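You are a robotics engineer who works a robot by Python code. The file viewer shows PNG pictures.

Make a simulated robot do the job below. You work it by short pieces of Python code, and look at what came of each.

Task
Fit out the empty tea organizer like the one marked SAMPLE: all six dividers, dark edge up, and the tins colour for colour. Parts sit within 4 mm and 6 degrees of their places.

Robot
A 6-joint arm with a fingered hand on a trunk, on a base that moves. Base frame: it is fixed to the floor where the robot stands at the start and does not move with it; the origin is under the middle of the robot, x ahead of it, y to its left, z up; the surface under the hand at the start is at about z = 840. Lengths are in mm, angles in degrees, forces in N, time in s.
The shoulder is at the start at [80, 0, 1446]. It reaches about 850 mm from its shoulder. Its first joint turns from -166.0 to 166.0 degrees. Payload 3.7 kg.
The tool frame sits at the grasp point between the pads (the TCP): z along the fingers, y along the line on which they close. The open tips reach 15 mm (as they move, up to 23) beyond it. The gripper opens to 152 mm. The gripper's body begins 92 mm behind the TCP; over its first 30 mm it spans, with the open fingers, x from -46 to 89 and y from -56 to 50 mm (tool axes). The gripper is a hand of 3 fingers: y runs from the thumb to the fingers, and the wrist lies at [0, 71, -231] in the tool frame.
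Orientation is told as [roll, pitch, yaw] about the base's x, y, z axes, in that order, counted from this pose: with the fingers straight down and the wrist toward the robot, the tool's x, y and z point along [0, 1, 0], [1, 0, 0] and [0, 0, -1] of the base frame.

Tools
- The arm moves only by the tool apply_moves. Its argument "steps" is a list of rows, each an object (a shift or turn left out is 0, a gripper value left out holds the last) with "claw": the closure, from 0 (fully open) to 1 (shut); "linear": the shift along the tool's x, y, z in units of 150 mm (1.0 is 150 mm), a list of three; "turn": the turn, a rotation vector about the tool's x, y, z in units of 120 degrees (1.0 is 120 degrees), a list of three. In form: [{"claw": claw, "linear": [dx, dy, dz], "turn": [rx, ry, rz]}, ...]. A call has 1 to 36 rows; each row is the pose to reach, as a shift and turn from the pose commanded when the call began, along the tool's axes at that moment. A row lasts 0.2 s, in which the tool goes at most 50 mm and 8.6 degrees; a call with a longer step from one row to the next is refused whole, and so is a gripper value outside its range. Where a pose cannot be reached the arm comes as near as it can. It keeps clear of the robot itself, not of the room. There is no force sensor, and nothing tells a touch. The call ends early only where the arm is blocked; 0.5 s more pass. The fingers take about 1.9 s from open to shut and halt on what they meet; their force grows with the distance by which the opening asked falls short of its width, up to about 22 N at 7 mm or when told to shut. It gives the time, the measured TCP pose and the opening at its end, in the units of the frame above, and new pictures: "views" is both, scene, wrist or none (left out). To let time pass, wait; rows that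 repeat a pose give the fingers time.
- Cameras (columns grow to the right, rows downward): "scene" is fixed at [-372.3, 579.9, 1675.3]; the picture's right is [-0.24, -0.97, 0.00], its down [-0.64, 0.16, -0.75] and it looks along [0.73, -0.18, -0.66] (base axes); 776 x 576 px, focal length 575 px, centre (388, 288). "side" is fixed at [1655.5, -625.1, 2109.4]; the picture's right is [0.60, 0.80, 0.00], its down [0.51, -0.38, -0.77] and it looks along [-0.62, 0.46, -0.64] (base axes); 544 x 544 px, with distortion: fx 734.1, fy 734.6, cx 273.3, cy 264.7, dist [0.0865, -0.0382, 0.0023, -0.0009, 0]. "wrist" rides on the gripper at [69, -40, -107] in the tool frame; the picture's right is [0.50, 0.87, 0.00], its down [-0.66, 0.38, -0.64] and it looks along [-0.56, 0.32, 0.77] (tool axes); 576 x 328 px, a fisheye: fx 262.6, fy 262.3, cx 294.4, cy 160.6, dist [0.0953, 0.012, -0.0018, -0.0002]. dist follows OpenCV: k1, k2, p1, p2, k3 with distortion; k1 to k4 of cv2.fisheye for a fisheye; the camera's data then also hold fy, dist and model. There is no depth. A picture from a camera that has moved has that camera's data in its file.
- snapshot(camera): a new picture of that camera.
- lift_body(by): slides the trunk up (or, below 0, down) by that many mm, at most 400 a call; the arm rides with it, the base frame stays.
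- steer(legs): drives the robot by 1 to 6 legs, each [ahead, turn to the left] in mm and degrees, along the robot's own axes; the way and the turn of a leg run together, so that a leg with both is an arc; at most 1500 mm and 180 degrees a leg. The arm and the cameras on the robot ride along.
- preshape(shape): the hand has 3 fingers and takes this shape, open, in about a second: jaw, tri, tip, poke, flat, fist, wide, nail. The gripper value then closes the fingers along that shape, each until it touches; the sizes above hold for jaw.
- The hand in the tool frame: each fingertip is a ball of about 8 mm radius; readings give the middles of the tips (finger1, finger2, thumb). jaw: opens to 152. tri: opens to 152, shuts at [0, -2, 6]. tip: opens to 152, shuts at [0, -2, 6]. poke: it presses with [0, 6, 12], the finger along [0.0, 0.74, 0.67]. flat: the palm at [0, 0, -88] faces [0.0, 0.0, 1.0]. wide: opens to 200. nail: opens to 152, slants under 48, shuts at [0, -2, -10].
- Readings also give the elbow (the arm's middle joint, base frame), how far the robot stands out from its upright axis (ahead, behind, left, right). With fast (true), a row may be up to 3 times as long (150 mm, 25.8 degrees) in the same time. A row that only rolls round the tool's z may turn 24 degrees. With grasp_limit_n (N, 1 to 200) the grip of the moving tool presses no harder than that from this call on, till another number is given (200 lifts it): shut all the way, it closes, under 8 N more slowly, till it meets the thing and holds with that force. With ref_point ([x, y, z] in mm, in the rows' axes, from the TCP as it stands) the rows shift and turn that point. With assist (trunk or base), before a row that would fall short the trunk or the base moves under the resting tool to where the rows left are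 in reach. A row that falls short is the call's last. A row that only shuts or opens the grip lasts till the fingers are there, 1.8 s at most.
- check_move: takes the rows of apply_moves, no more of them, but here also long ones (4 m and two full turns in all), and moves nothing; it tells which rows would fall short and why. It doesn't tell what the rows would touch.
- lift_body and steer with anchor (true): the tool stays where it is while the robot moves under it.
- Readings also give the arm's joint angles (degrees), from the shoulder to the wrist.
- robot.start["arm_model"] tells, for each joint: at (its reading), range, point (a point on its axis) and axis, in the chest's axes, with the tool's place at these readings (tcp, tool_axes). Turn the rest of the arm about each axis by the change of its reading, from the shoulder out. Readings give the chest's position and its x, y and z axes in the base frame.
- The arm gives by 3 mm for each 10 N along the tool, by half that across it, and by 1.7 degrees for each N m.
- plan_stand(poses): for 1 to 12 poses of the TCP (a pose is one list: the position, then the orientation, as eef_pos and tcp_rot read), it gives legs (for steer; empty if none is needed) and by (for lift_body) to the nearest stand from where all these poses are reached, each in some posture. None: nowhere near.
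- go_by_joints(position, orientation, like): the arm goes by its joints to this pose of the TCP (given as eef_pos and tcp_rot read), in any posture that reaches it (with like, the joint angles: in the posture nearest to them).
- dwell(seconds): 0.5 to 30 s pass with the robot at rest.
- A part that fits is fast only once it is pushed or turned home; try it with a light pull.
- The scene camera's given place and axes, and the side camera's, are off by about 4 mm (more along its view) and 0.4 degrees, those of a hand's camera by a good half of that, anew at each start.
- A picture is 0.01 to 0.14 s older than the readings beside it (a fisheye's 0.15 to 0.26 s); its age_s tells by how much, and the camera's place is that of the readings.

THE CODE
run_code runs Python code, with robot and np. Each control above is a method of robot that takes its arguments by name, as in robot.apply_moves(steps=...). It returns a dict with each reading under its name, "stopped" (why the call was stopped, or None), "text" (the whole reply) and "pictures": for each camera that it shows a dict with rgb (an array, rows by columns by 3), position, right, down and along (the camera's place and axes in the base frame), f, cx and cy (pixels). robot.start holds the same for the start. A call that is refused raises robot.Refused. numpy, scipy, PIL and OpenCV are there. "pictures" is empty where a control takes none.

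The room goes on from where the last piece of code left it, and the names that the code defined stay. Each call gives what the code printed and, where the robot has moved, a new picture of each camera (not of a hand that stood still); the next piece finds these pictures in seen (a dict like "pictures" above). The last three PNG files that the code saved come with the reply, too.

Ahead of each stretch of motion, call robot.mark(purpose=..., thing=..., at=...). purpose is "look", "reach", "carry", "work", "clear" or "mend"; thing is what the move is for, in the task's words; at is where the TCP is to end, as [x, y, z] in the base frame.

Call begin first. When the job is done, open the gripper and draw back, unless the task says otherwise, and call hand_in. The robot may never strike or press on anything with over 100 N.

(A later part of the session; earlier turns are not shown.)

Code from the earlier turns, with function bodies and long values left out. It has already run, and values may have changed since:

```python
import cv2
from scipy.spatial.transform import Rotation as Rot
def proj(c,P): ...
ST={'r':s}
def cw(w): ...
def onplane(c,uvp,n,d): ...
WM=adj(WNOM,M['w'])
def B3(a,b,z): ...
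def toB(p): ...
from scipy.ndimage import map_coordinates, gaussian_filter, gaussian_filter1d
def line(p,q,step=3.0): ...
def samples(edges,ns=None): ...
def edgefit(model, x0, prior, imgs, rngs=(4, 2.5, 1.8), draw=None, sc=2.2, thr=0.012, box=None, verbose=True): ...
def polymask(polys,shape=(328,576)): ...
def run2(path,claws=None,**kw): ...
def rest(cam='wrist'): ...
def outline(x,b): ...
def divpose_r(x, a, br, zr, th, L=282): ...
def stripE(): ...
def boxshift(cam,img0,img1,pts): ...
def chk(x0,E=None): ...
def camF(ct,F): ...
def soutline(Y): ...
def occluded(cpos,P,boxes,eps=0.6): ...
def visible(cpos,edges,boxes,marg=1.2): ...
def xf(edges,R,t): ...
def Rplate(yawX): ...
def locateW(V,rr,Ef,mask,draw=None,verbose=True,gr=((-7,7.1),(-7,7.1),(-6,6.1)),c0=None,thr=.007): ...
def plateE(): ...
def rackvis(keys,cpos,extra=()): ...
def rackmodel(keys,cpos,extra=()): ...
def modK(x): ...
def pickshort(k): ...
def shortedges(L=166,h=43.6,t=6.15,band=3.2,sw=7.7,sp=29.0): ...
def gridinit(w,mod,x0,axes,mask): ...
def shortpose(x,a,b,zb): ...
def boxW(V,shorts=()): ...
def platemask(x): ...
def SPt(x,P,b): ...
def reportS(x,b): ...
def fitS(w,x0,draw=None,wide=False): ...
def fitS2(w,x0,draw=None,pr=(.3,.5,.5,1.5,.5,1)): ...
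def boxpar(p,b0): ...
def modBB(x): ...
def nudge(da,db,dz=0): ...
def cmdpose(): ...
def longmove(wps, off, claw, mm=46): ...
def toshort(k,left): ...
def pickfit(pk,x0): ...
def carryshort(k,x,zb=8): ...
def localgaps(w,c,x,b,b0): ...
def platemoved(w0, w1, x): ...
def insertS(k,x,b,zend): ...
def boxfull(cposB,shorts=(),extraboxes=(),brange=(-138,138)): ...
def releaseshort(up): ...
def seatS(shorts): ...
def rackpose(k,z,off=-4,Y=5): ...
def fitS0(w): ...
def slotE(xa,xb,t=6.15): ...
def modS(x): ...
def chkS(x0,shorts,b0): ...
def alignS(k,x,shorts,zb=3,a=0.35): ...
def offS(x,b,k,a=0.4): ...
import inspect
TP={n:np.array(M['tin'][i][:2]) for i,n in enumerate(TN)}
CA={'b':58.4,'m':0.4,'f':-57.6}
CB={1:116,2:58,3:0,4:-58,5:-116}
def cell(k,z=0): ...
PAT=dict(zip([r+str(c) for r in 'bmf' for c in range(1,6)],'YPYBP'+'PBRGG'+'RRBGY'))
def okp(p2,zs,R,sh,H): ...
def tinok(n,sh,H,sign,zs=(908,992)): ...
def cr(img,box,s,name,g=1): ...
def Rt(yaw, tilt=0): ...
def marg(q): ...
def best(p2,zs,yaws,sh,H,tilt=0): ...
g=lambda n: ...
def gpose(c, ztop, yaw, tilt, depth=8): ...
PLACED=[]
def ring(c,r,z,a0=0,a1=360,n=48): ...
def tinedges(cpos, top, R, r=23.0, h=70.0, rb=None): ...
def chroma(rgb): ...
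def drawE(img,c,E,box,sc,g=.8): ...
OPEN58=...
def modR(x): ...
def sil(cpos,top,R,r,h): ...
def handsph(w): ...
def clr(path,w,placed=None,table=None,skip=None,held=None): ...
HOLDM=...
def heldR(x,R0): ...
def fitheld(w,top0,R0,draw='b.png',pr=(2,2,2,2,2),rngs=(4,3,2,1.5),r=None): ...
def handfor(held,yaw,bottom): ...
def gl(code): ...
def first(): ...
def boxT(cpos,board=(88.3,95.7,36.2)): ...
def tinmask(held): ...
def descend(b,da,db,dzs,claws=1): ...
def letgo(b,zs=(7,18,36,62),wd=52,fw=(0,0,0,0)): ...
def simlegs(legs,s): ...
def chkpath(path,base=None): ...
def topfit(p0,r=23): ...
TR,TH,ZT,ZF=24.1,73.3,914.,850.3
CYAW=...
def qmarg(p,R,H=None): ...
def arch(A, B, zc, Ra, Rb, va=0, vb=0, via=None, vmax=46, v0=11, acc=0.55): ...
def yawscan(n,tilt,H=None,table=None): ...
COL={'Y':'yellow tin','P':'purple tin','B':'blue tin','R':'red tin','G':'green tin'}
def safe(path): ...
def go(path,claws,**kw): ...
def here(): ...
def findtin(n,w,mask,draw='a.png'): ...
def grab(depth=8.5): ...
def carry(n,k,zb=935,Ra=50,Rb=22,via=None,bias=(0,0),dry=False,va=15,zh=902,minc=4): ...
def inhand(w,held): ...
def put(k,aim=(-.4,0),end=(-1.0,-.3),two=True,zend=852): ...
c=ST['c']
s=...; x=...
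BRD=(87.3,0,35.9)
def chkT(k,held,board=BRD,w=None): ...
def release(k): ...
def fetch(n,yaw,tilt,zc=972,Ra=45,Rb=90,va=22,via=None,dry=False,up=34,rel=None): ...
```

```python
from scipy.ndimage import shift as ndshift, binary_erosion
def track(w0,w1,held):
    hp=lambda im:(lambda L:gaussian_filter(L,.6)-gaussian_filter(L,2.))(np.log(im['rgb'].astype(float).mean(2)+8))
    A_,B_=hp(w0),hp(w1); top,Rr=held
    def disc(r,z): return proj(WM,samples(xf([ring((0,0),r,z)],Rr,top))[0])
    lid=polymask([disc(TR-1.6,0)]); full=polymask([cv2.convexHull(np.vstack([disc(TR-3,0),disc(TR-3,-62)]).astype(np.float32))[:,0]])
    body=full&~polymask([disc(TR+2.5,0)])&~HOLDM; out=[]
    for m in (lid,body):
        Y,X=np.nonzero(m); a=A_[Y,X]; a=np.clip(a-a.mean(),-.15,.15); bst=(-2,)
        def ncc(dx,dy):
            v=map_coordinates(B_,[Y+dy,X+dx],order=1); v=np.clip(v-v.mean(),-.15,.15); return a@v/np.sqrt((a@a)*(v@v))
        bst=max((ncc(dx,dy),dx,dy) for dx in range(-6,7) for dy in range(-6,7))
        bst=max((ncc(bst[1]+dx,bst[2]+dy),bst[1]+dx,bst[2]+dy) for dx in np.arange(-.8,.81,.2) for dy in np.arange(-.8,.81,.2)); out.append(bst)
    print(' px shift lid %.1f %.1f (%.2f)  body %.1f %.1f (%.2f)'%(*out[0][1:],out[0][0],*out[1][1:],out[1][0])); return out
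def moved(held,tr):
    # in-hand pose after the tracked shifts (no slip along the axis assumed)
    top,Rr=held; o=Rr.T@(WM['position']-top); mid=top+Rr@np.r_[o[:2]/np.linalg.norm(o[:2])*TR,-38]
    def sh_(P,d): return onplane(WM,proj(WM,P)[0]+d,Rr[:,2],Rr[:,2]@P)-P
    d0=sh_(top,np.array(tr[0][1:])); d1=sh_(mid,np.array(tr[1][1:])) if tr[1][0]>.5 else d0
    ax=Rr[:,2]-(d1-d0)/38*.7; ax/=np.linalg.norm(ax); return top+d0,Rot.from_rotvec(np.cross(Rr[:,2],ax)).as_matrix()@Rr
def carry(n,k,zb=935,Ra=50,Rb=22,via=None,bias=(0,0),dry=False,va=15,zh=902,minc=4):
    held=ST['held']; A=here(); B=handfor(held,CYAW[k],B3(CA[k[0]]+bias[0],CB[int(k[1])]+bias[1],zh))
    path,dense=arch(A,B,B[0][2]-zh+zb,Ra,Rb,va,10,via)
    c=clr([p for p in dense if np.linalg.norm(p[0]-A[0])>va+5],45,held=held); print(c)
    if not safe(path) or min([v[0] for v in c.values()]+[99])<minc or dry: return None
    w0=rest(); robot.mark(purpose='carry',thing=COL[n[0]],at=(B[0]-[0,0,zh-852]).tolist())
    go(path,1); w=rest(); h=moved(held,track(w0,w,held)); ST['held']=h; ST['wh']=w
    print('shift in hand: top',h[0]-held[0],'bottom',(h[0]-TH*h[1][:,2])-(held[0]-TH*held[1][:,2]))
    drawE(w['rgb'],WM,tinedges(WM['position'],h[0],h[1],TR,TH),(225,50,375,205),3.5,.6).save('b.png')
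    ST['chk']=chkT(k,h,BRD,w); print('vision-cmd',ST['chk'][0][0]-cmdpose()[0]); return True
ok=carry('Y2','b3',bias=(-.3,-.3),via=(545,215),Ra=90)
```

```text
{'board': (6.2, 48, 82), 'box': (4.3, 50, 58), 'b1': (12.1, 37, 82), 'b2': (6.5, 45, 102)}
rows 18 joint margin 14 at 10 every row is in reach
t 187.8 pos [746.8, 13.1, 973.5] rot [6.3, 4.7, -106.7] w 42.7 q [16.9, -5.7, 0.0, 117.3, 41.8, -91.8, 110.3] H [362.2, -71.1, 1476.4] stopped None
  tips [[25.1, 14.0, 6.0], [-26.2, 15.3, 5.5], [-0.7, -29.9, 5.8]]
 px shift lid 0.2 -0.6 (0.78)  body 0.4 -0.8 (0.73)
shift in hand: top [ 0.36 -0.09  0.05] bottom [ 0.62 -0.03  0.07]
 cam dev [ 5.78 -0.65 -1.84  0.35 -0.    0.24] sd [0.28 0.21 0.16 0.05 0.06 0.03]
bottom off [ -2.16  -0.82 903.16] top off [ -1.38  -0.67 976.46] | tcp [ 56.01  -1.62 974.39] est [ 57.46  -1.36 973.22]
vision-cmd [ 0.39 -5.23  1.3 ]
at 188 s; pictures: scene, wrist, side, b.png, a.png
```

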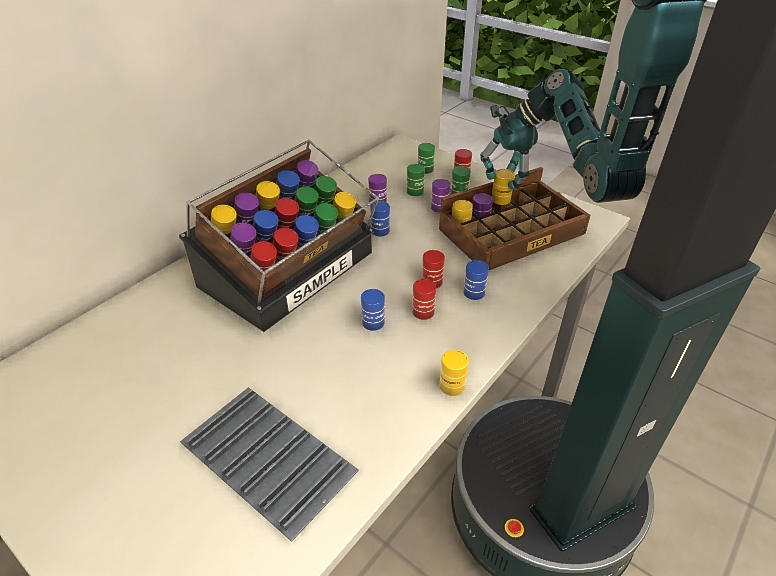

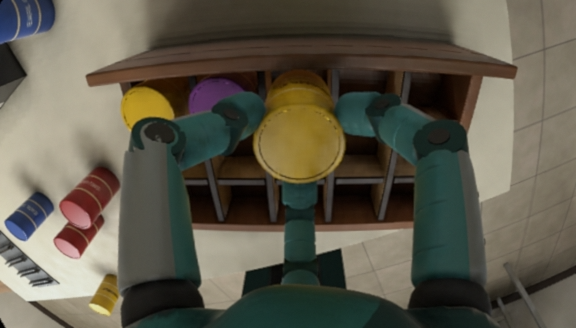

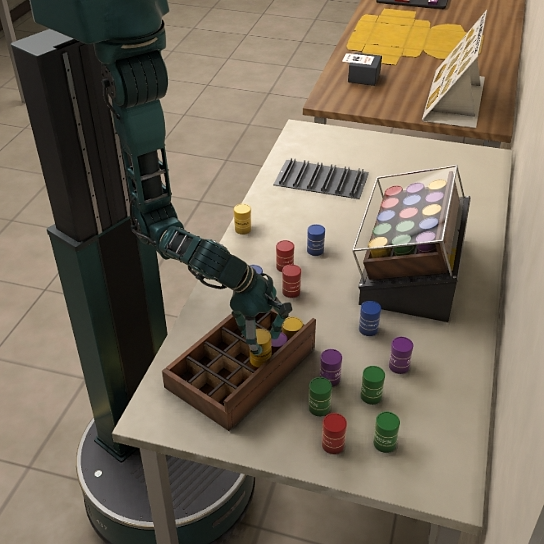

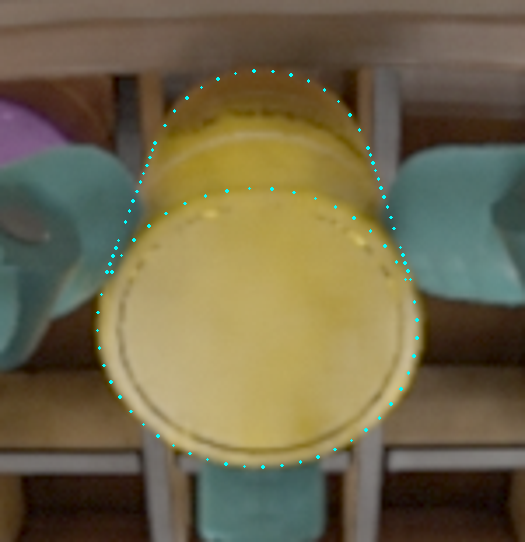

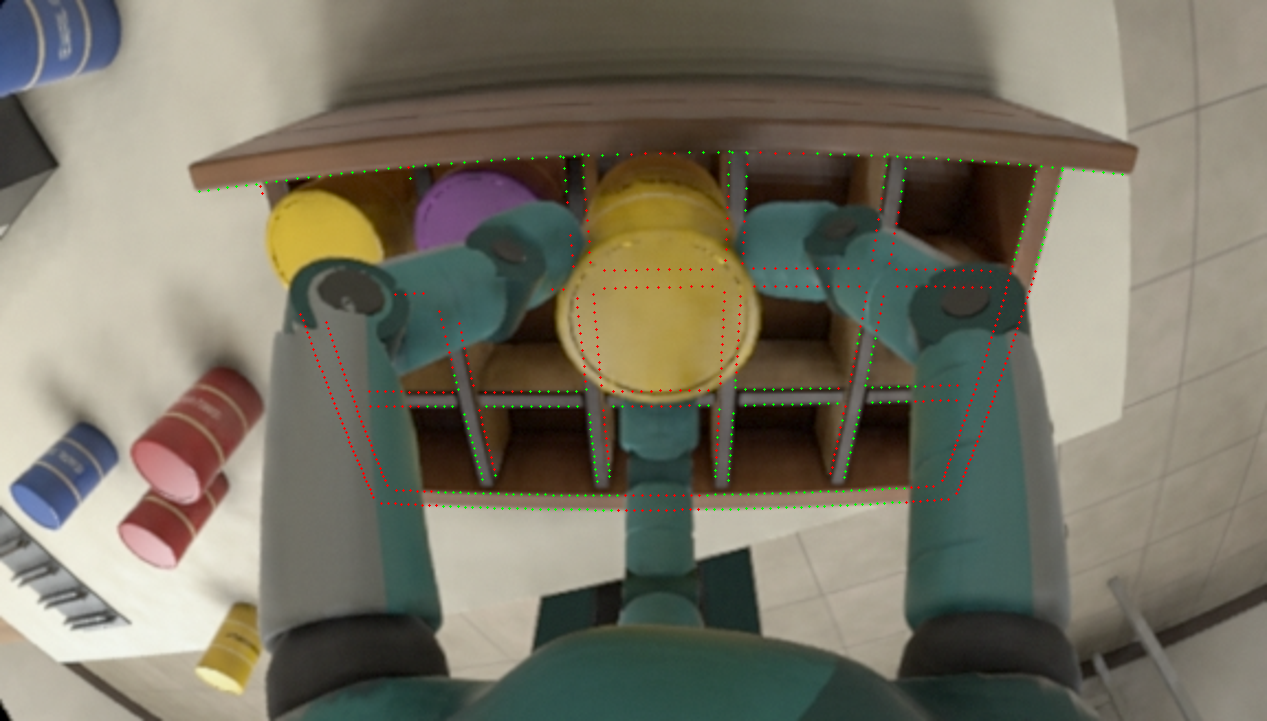

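```python
def inhand(w,held):
    t=track(ST['wh'],w,held); return .55*np.hypot(*t[0][1:])
print(put('b3',aim=(-.2,0),end=(-.7,0),zend=851.5))
```

```text
t 189.1 pos [750.5, 14.4, 953.2] rot [6.3, 4.8, -106.6] w 42.7 q [16.4, -6.0, 0.0, 112.9, 41.6, -87.9, 107.5] H [362.3, -71.3, 1476.4] stopped None
  tips [[25.1, 14.0, 6.0], [-26.2, 15.3, 5.5], [-0.7, -29.9, 5.8]]
 cam dev [ 6.01 -0.67  0.52  0.38 -0.13  0.1 ] sd [0.27 0.16 0.14 0.04 0.06 0.02]
bottom off [  0.24  -0.18 880.55] top off [  0.96   0.1  953.85] | tcp [ 58.35  -0.85 951.78] est [ 57.97  -0.8  953.23]
 px shift lid -0.0 -0.0 (0.98)  body -0.0 -0.4 (0.38)
t 190.2 pos [748.4, 14.5, 923.8] rot [6.4, 4.8, -106.6] w 42.6 q [16.5, -6.7, 0.0, 107.3, 41.9, -83.2, 103.3] H [361.8, -72.1, 1475.4] stopped None
  tips [[25.1, 14.0, 6.0], [-26.2, 15.3, 5.5], [-0.7, -29.9, 5.8]]
 cam dev [ 5.1   0.14 -0.42  0.24 -0.13  0.06] sd [0.21 0.12 0.14 0.04 0.06 0.02]
bottom off [ -1.02   0.48 852.68] top off [ -0.49   0.81 925.98] | tcp [ 56.9   -0.14 923.9 ] est [ 57.4   -0.67 922.73]
 px shift lid -0.0 -0.0 (0.91)  body 0.8 -5.2 (0.23)
True
at 190 s; pictures: scene, wrist, side, a.png
```

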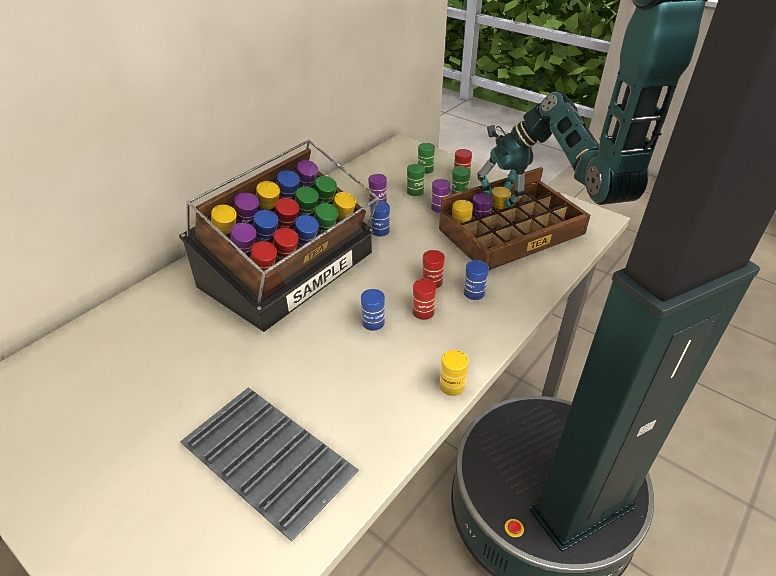

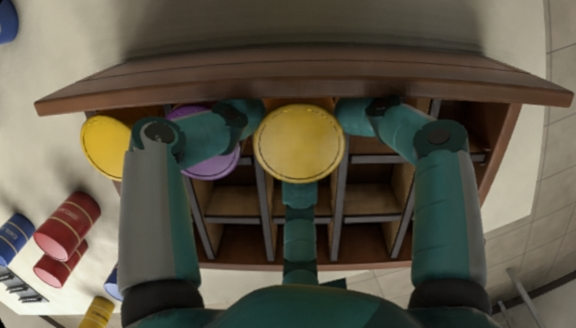

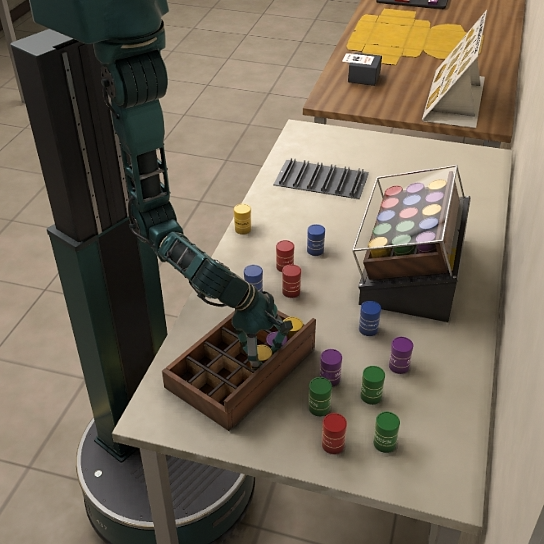

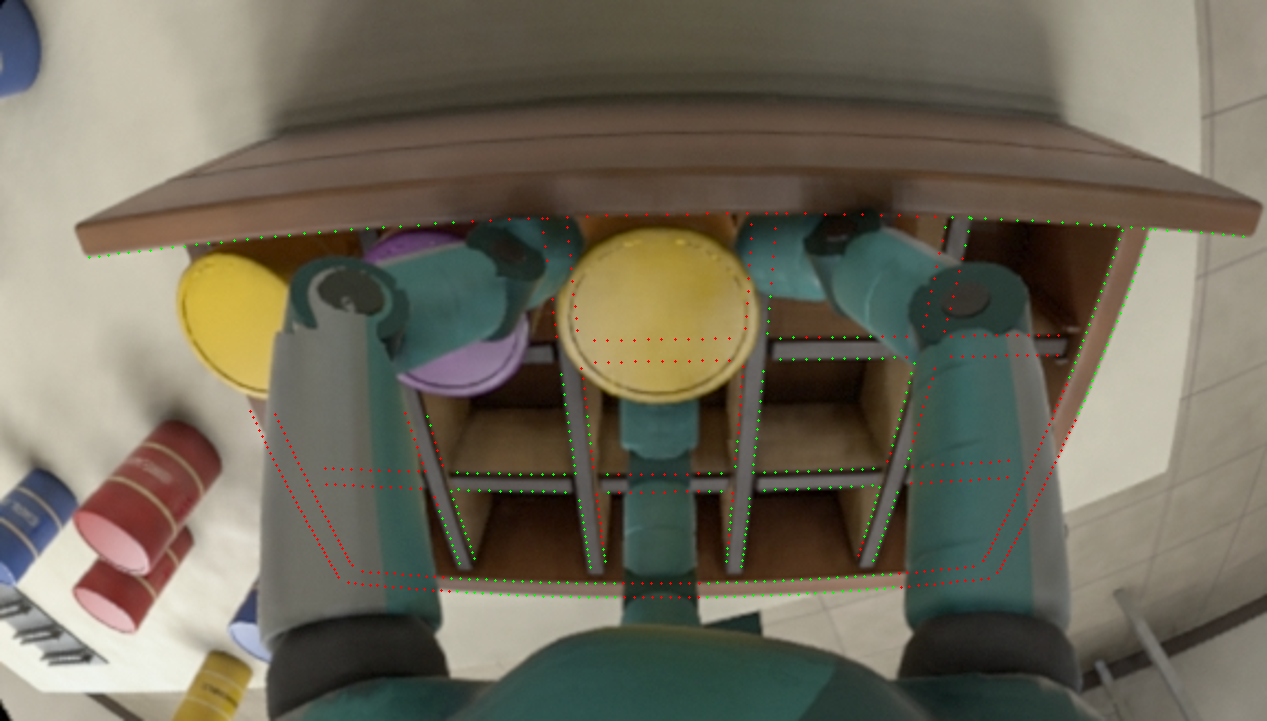

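```python
ok=fetch('B3',-103,9,rel='b3',zc=975,Ra=30,va=28,Rb=100)
```

```text
{'board': (11.4, 0, 0), 'b3': (14.0, 0, 18), 'B3': (13.7, 27, 18)}
rows 11 joint margin 26 at 1 every row is in reach
t 191.6 pos [746.8, 13.0, 924.0] rot [6.5, 4.9, -106.9] w 50.6 q [16.5, -6.8, 0.0, 107.4, 42.0, -83.1, 103.4] H [360.1, -70.9, 1475.0] stopped None
  tips [[27.7, 15.6, 5.6], [-30.2, 17.4, 6.6], [-0.4, -34.4, 6.2]]
t 194.2 pos [773.0, 317.1, 944.1] rot [7.6, 4.6, -102.9] w 60.1 q [-32.0, 18.5, 0.0, 79.9, 19.3, -57.4, 141.7] H [361.4, -71.7, 1475.2] stopped None
  tips [[34.4, 18.7, 6.2], [-33.8, 18.5, 6.3], [-0.4, -38.0, 5.9]]
 n 59 mad 0.19 per edge [-0.0, -0.8, -0.1, 0.7, 1.2, -0.3]
tin [777.37 315.85 911.45  23.81] vs map [-0.36  3.36 -2.05] from tcp [  4.55  -1.28 -31.86]
at 194 s; pictures: scene, wrist, side, a.png
```

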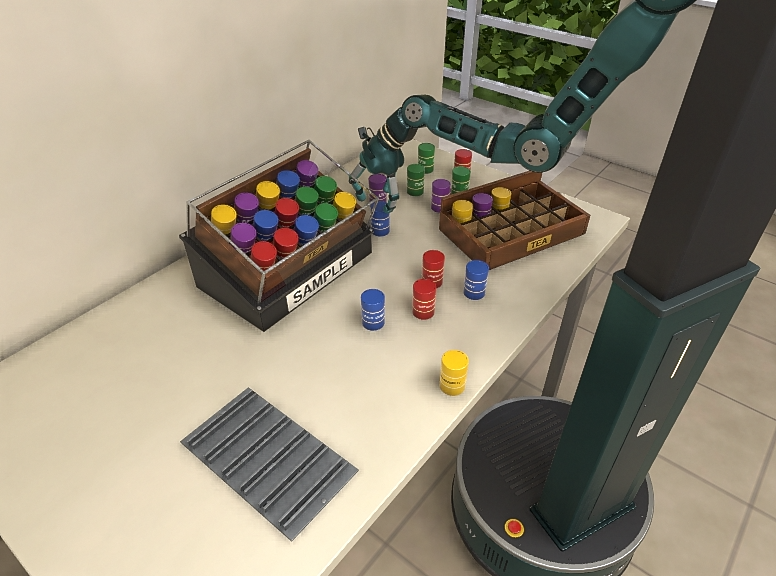

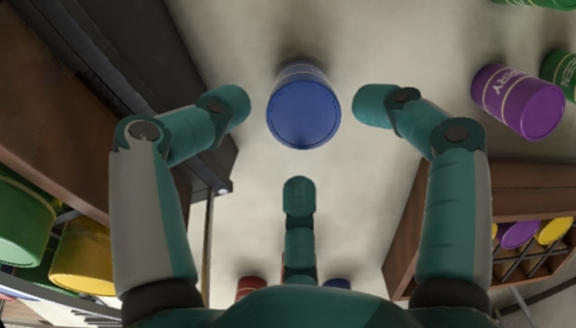

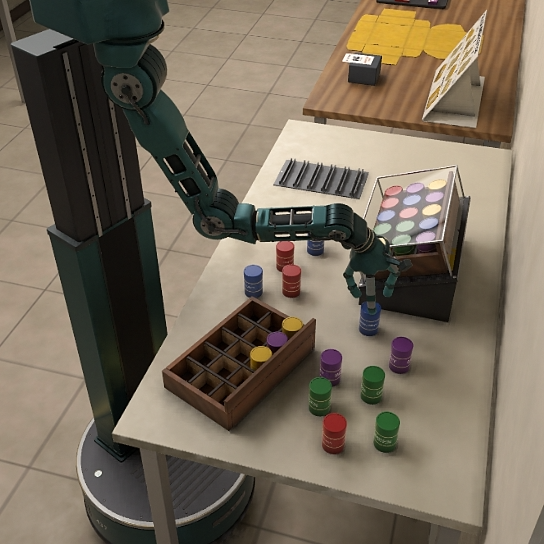

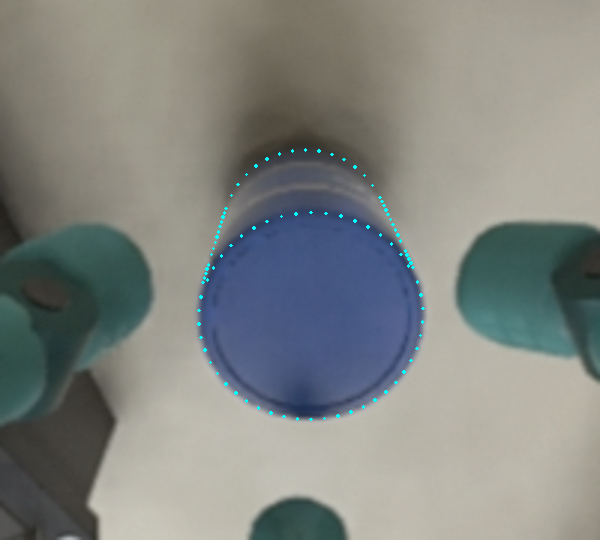

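```python
CYAW.update(b4=-109,b5=-109); grab(8.0)
```

```text
rows 4 joint margin 32 at 0 every row is in reach
t 196.7 pos [776.7, 315.5, 911.1] rot [7.6, 4.6, -102.9] w 44.0 q [-31.3, 19.3, 0.0, 71.5, 21.9, -50.4, 137.5] H [361.5, -71.5, 1475.2] stopped None
  tips [[26.6, 14.7, 6.2], [-25.8, 14.4, 6.1], [0.4, -28.5, 6.3]]
 n 57 mad 0.22 per edge [0.0, None, -1.3, 0.7, 1.2, -0.1]
held top [ 1.01  0.29 -1.93] turn [ 0.09 -1.28] sd [0.33 0.22 0.3  0.2  0.26] lean in hand 7.6 axis at tips [0.12 0.88 6.  ]
tips mid [0.4 0.2 6.2]
at 197 s; pictures: scene, wrist, side, b.png
```

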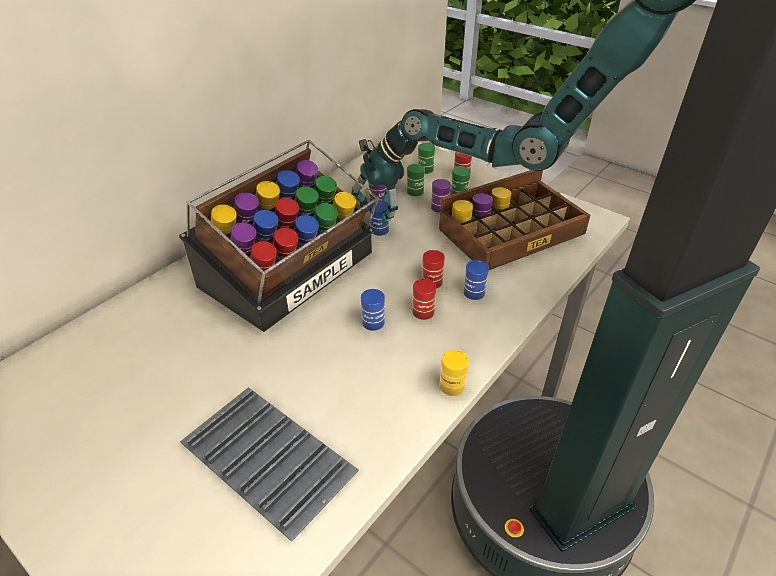

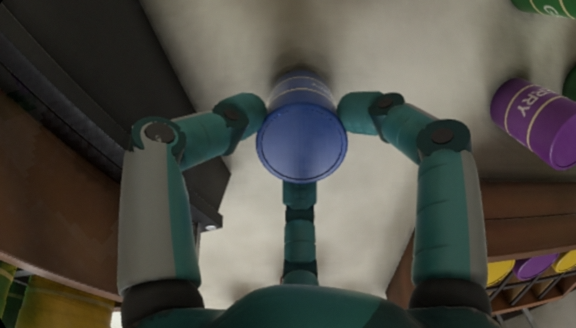

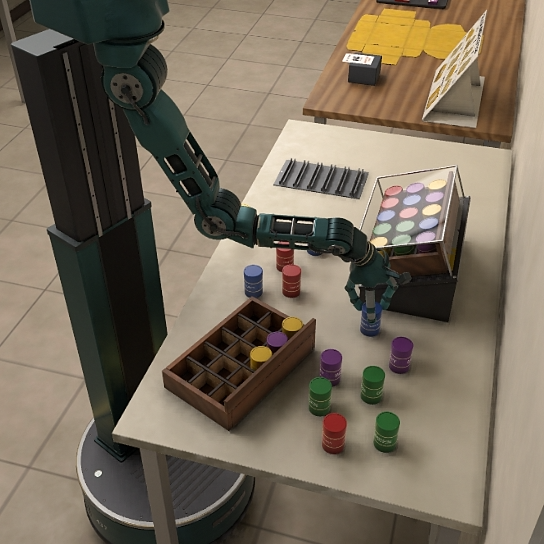

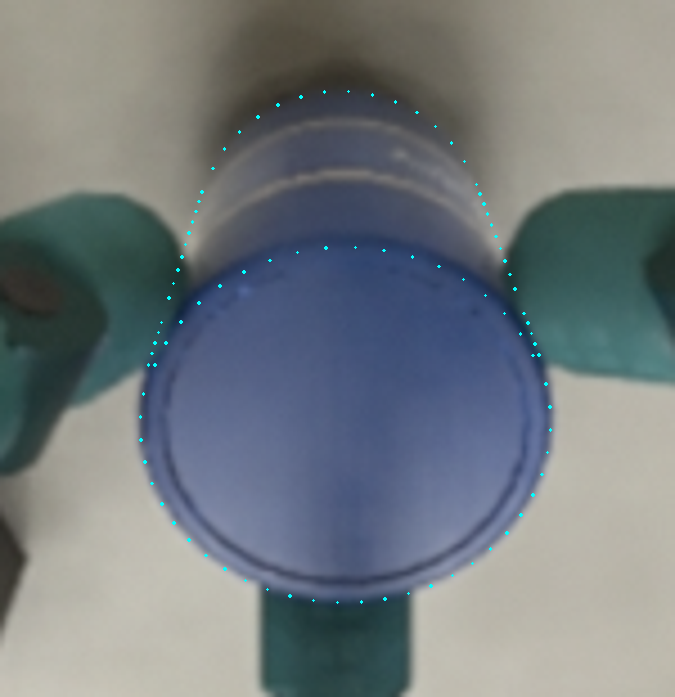

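```python
ok=carry('B3','b4',zb=947,bias=(-.6,0),Ra=70,Rb=20,via=(752,130),minc=3.5)
```

```text
{'board': (6.2, 30, 62), 'box': (4.3, 35, 58), 'b3': (9.2, 31, 82)}
rows 13 joint margin 12 at 10 every row is in reach
t 199.7 pos [761.2, -42.4, 974.2] rot [6.5, 4.3, -108.6] w 44.0 q [27.1, -2.4, 0.0, 114.1, 43.8, -97.2, 104.8] H [361.4, -71.6, 1475.2] stopped None
  tips [[26.6, 14.7, 6.2], [-25.8, 14.4, 6.1], [0.4, -28.5, 6.3]]
 px shift lid 0.4 -0.4 (0.66)  body -0.2 -0.4 (0.80)
shift in hand: top [0.31 0.06 0.03] bottom [ 0.1  -0.33  0.03]
 cam dev [ 4.78 -2.26 -1.75  0.48  0.21  0.18] sd [0.28 0.22 0.15 0.05 0.05 0.03]
bottom off [ -1.24   0.87 903.23] top off [ -0.77   0.07 976.53] | tcp [ 56.98 -56.9  974.53] est [ 57.39 -57.2  973.3 ]
vision-cmd [ 2.1  -4.82  1.42]
at 200 s; pictures: scene, wrist, side, b.png, a.png
```

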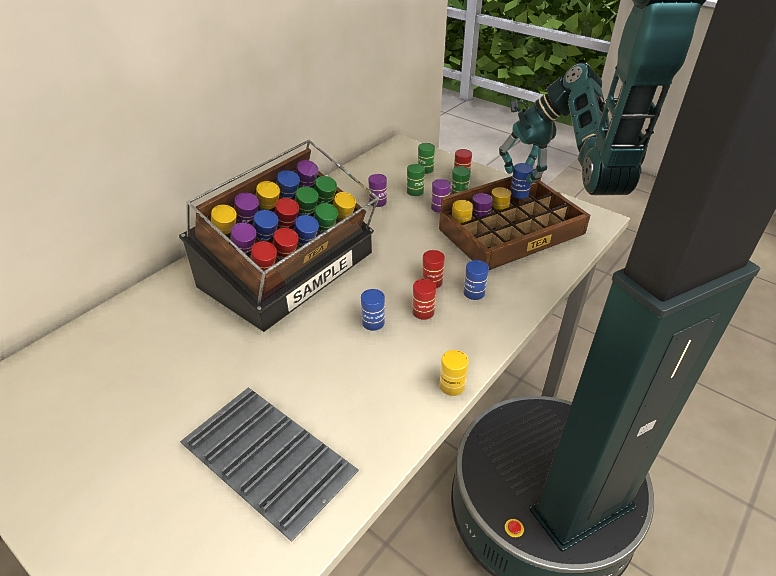

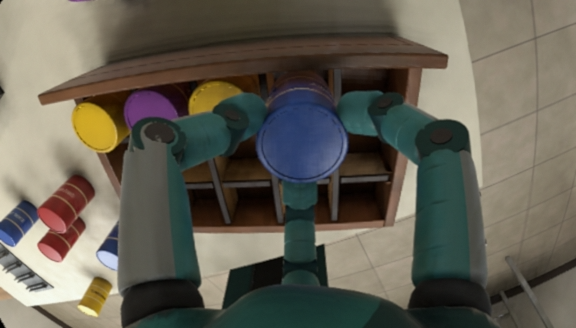

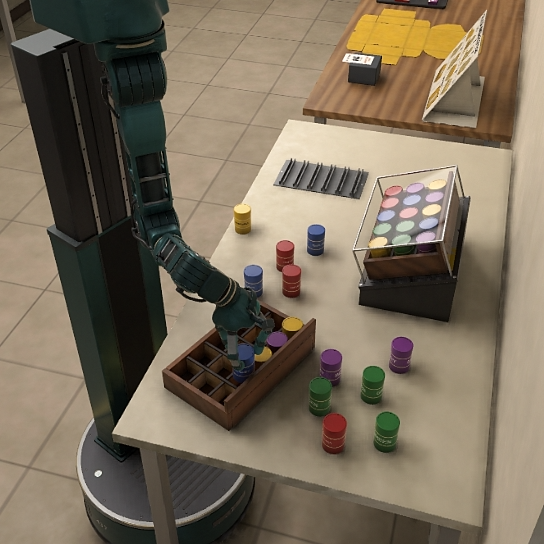

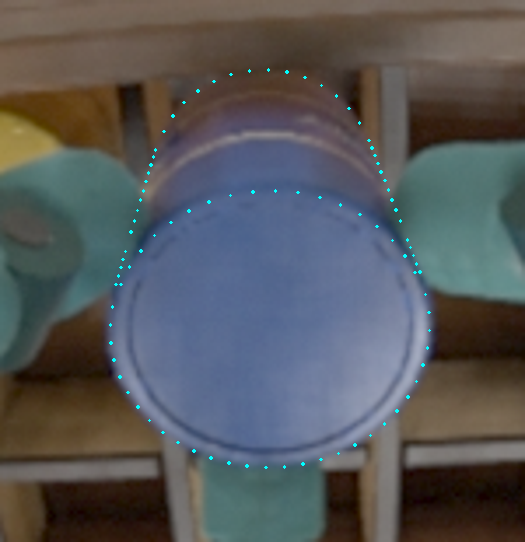

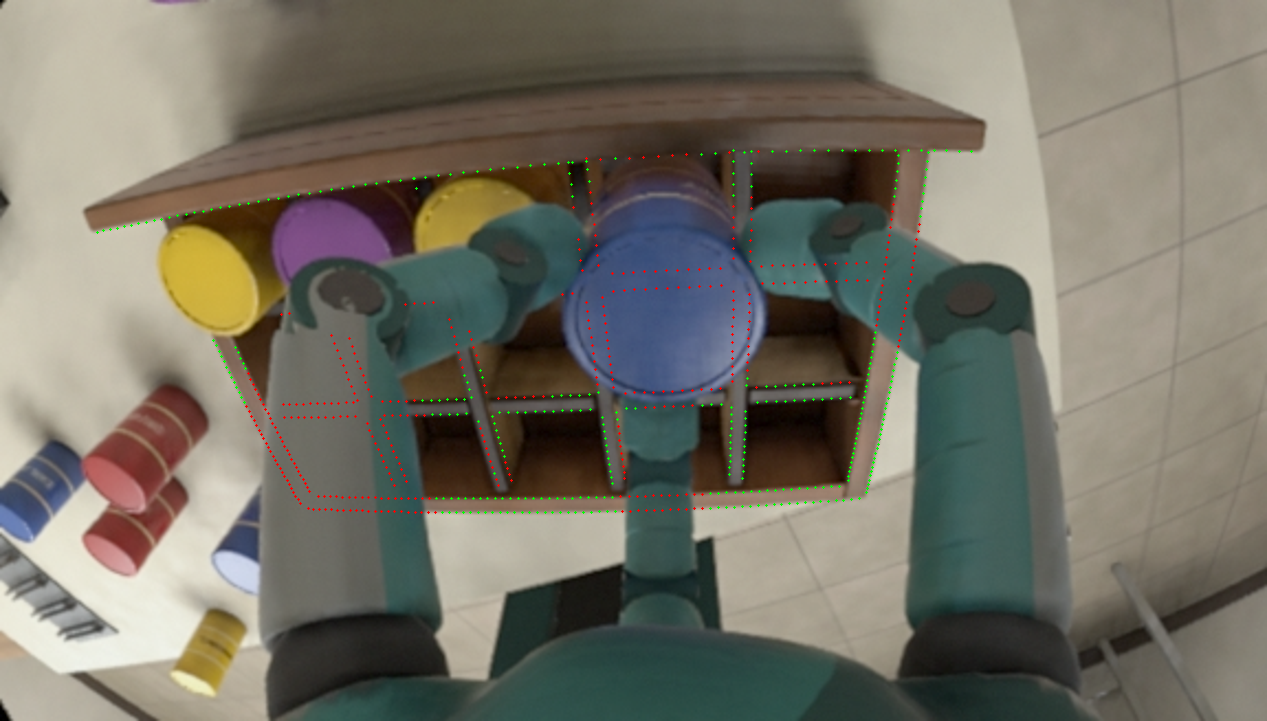

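```python
print(put('b4',aim=(-.4,-.2),end=(-1.3,-.2),two=False,zend=852))
```

```text
t 201.2 pos [763.5, -44.2, 921.5] rot [6.5, 4.3, -108.6] w 44.0 q [27.3, -3.4, 0.0, 103.7, 43.4, -89.0, 96.7] H [361.5, -71.7, 1475.2] stopped None
  tips [[26.6, 14.7, 6.2], [-25.8, 14.4, 6.1], [0.4, -28.5, 6.3]]
 cam dev [ 5.03 -0.71 -0.78  0.42  0.17  0.03] sd [0.17 0.14 0.15 0.05 0.04 0.02]
bottom off [ -1.42  -1.05 850.79] top off [ -0.99  -1.72 924.09] | tcp [ 56.76 -58.7  922.09] est [ 56.92 -57.98 923.3 ]
 px shift lid -0.0 -0.0 (0.95)  body 6.8 5.8 (0.14)
True
at 201 s; pictures: scene, wrist, side, a.png
```

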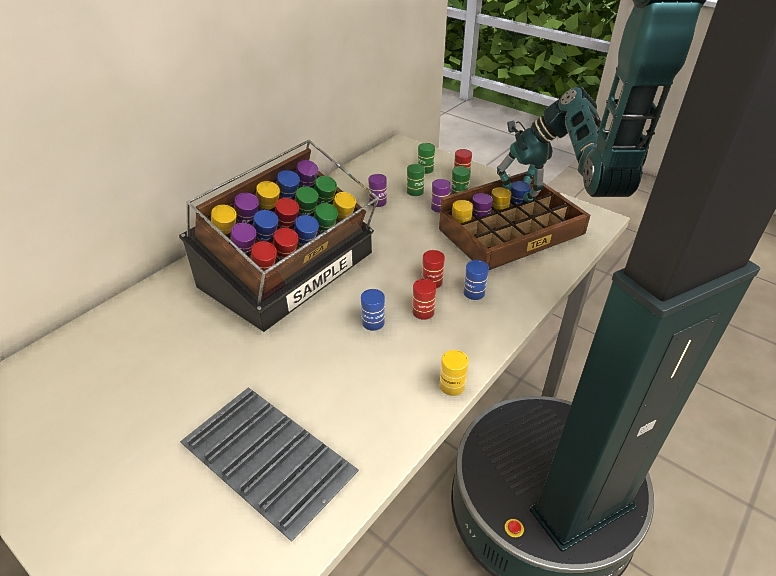

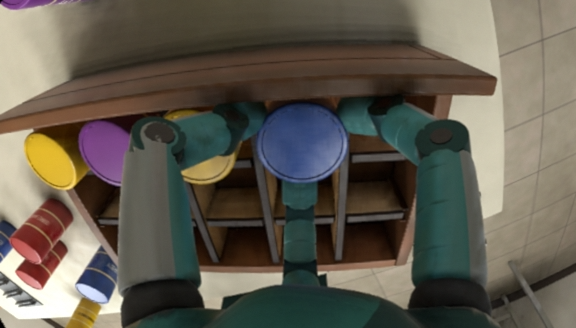

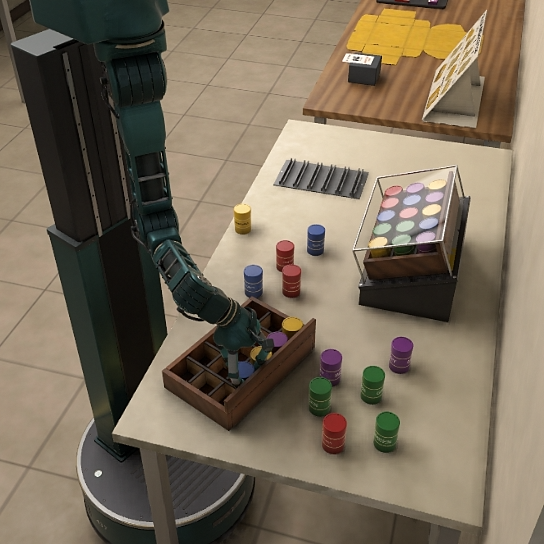

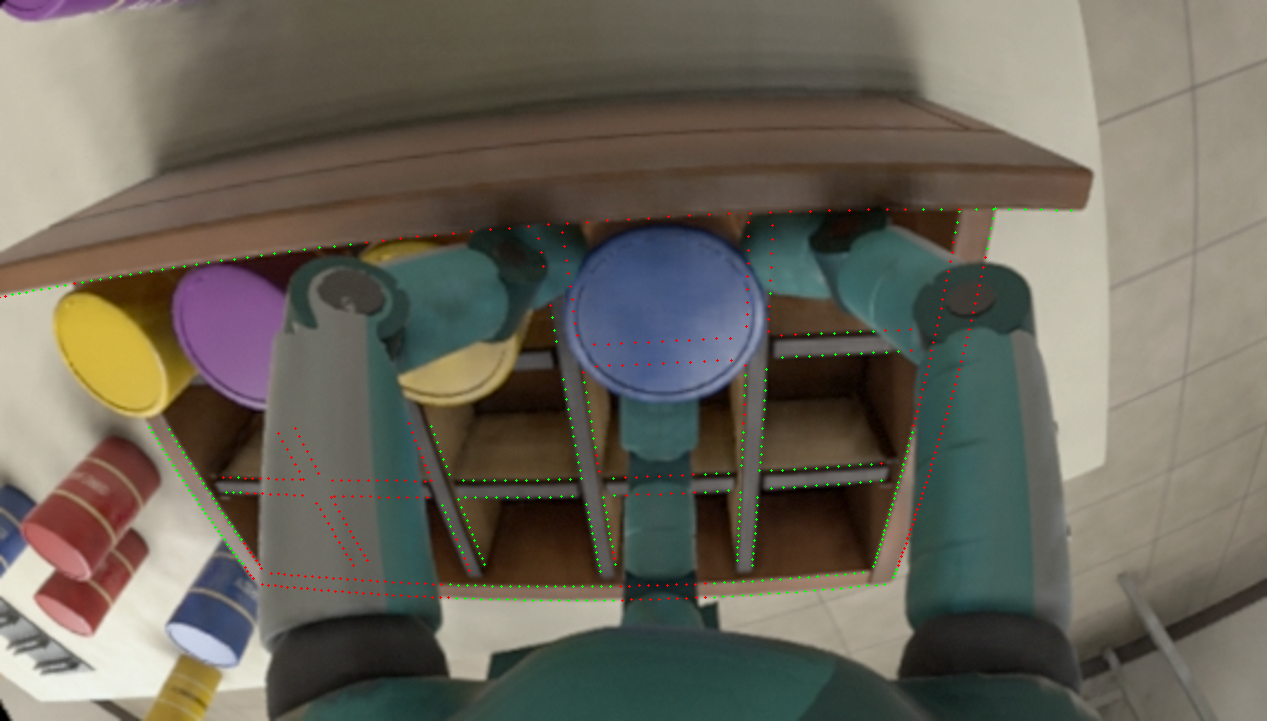

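```python
ok=fetch('P2',-117,9,rel='b4',zc=975,Ra=30,va=28,Rb=100)
```

```text
{'board': (12.2, 0, 36), 'b4': (16.1, 0, 18), 'P2': (13.7, 30, 18)}
rows 12 joint margin 20 at 1 every row is in reach
t 202.4 pos [763.2, -44.3, 922.0] rot [6.5, 4.3, -108.6] w 49.7 q [27.3, -3.5, 0.0, 103.8, 43.4, -89.0, 96.8] H [361.2, -71.7, 1475.2] stopped None
  tips [[28.6, 17.1, 6.1], [-29.0, 16.8, 6.3], [0.4, -32.5, 6.0]]
t 205.2 pos [902.7, 293.6, 946.0] rot [7.6, 4.3, -116.5] w 60.6 q [-21.6, 35.6, 0.0, 51.1, 19.5, -45.4, 140.9] H [361.7, -71.6, 1475.2] stopped None
  tips [[33.2, 19.0, 5.5], [-35.0, 19.1, 6.8], [0.1, -38.3, 6.5]]
 n 63 mad 0.25 per edge [-0.0, -0.5, -1.1, 0.4, 1.1, -0.4]
tin [907.99 291.43 909.35  23.8 ] vs map [ 0.93  2.92 -4.15] from tcp [  5.32  -1.95 -36.27]
at 205 s; pictures: scene, wrist, side, a.png
```

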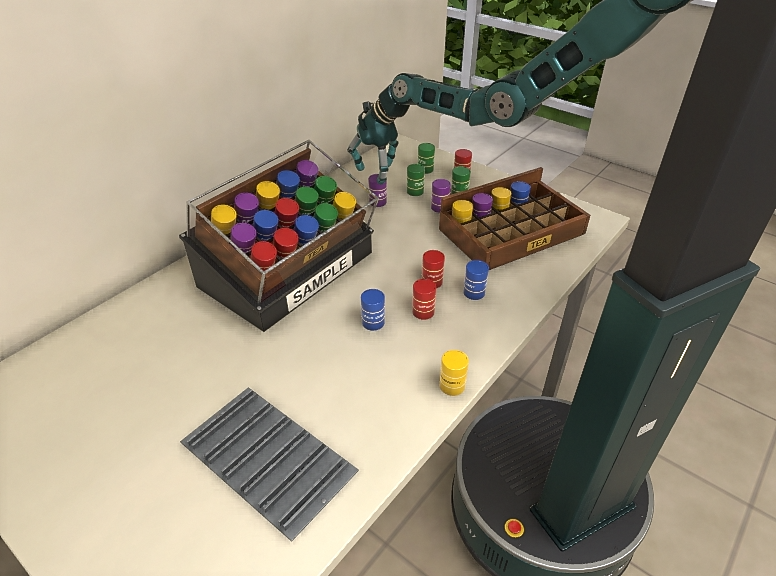

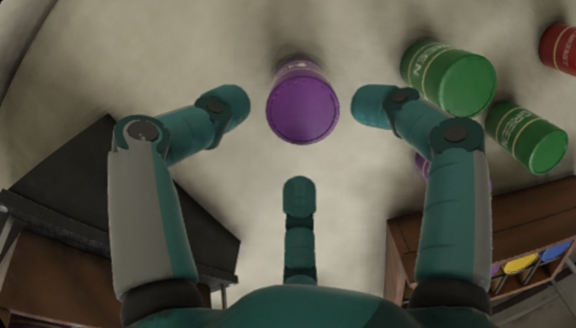

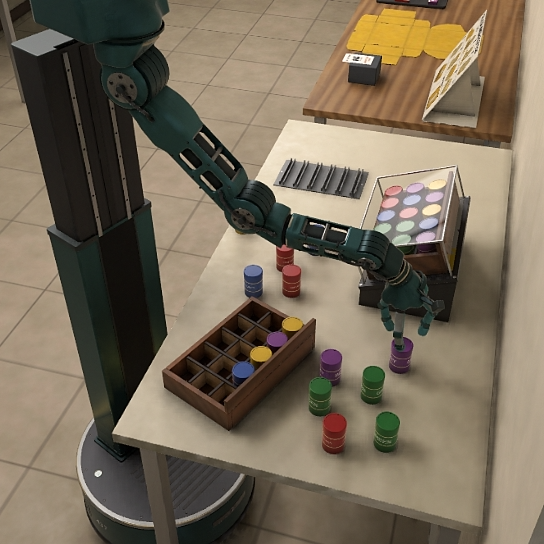

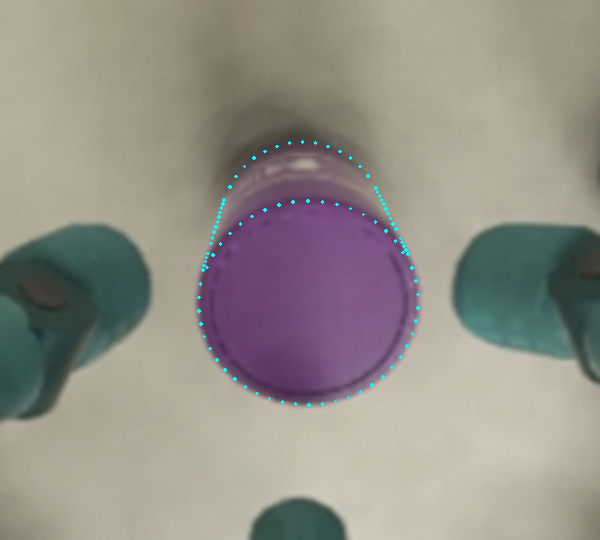

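```python
grab(7.0)
```

```text
rows 4 joint margin 15 at 3 every row is in reach
t 207.5 pos [906.9, 290.7, 909.4] rot [7.6, 4.4, -116.5] w 44.3 q [-21.1, 40.2, 0.0, 33.7, 26.3, -33.7, 132.1] H [361.6, -71.5, 1475.2] stopped None
  tips [[26.3, 14.7, 5.7], [-26.9, 15.7, 5.6], [0.3, -28.8, 5.2]]
 n 62 mad 0.19 per edge [-0.1, -0.6, -0.2, 0.1, 0.2, -0.1]
held top [ 0.85  1.73 -4.05] turn [ 0.22 -0.4 ] sd [0.26 0.19 0.24 0.15 0.23] lean in hand 8.4 axis at tips [-0.44  2.45  6.  ]
tips mid [-0.1   0.53  5.5 ]
at 208 s; pictures: scene, wrist, side, b.png
```

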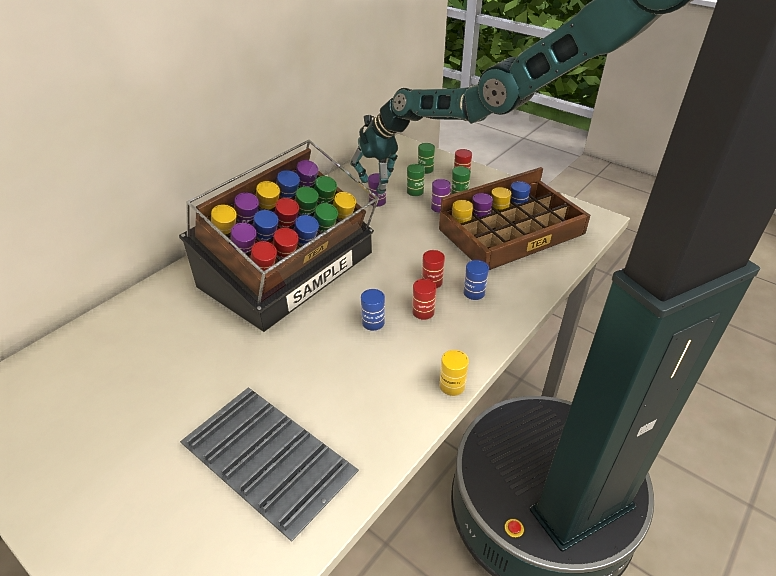

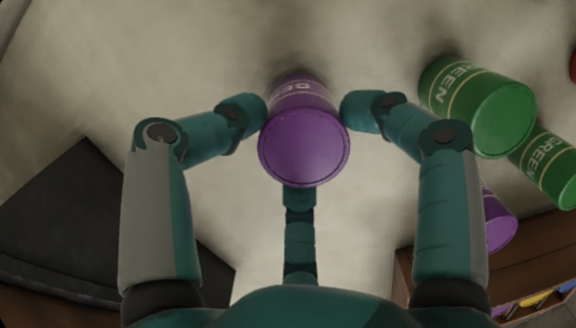

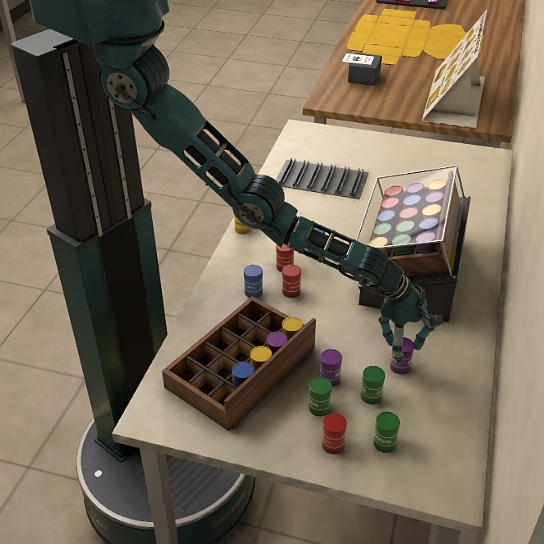

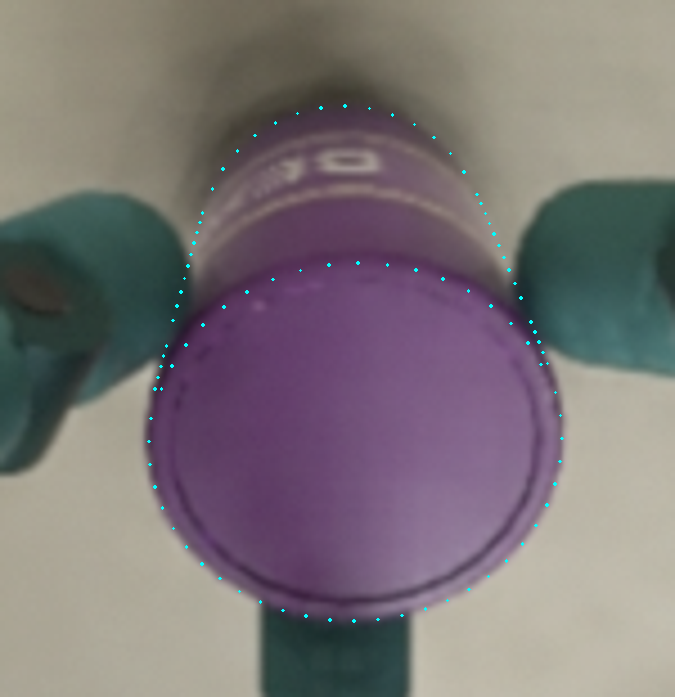

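```python
ok=carry('P2','b5',zb=947,bias=(-1,0),Ra=60,Rb=20,via=(808,75),minc=3.5)
```

```text
{'board': (6.3, 33, 58), 'box': (4.3, 38, 74), 'b4': (9.0, 34, 82)}
rows 14 joint margin 8 at 11 every row is in reach
t 210.8 pos [777.3, -96.5, 973.6] rot [7.6, 4.0, -108.8] w 43.7 q [36.2, 2.0, 0.0, 108.7, 45.5, -101.5, 97.1] H [361.5, -71.6, 1475.2] stopped None
  tips [[25.1, 14.9, 6.1], [-26.0, 15.4, 5.8], [-0.2, -28.7, 5.5]]
 px shift lid -1.0 -0.2 (0.69)  body -1.4 -0.8 (0.80)
shift in hand: top [-0.16 -0.51  0.02] bottom [ 0.06 -1.14  0.09]
 cam dev [ 4.23 -1.3  -0.78  0.42  0.05  0.24] sd [0.28 0.3  0.26 0.07 0.05 0.03]
bottom off [ -1.17   2.46 903.73] top off [ -1.33   1.96 977.02] | tcp [  57.74 -112.68  973.02] est [  58.25 -114.14  971.3 ]
vision-cmd [ 1.44 -4.31  1.54]
at 211 s; pictures: scene, wrist, side, b.png, a.png
```

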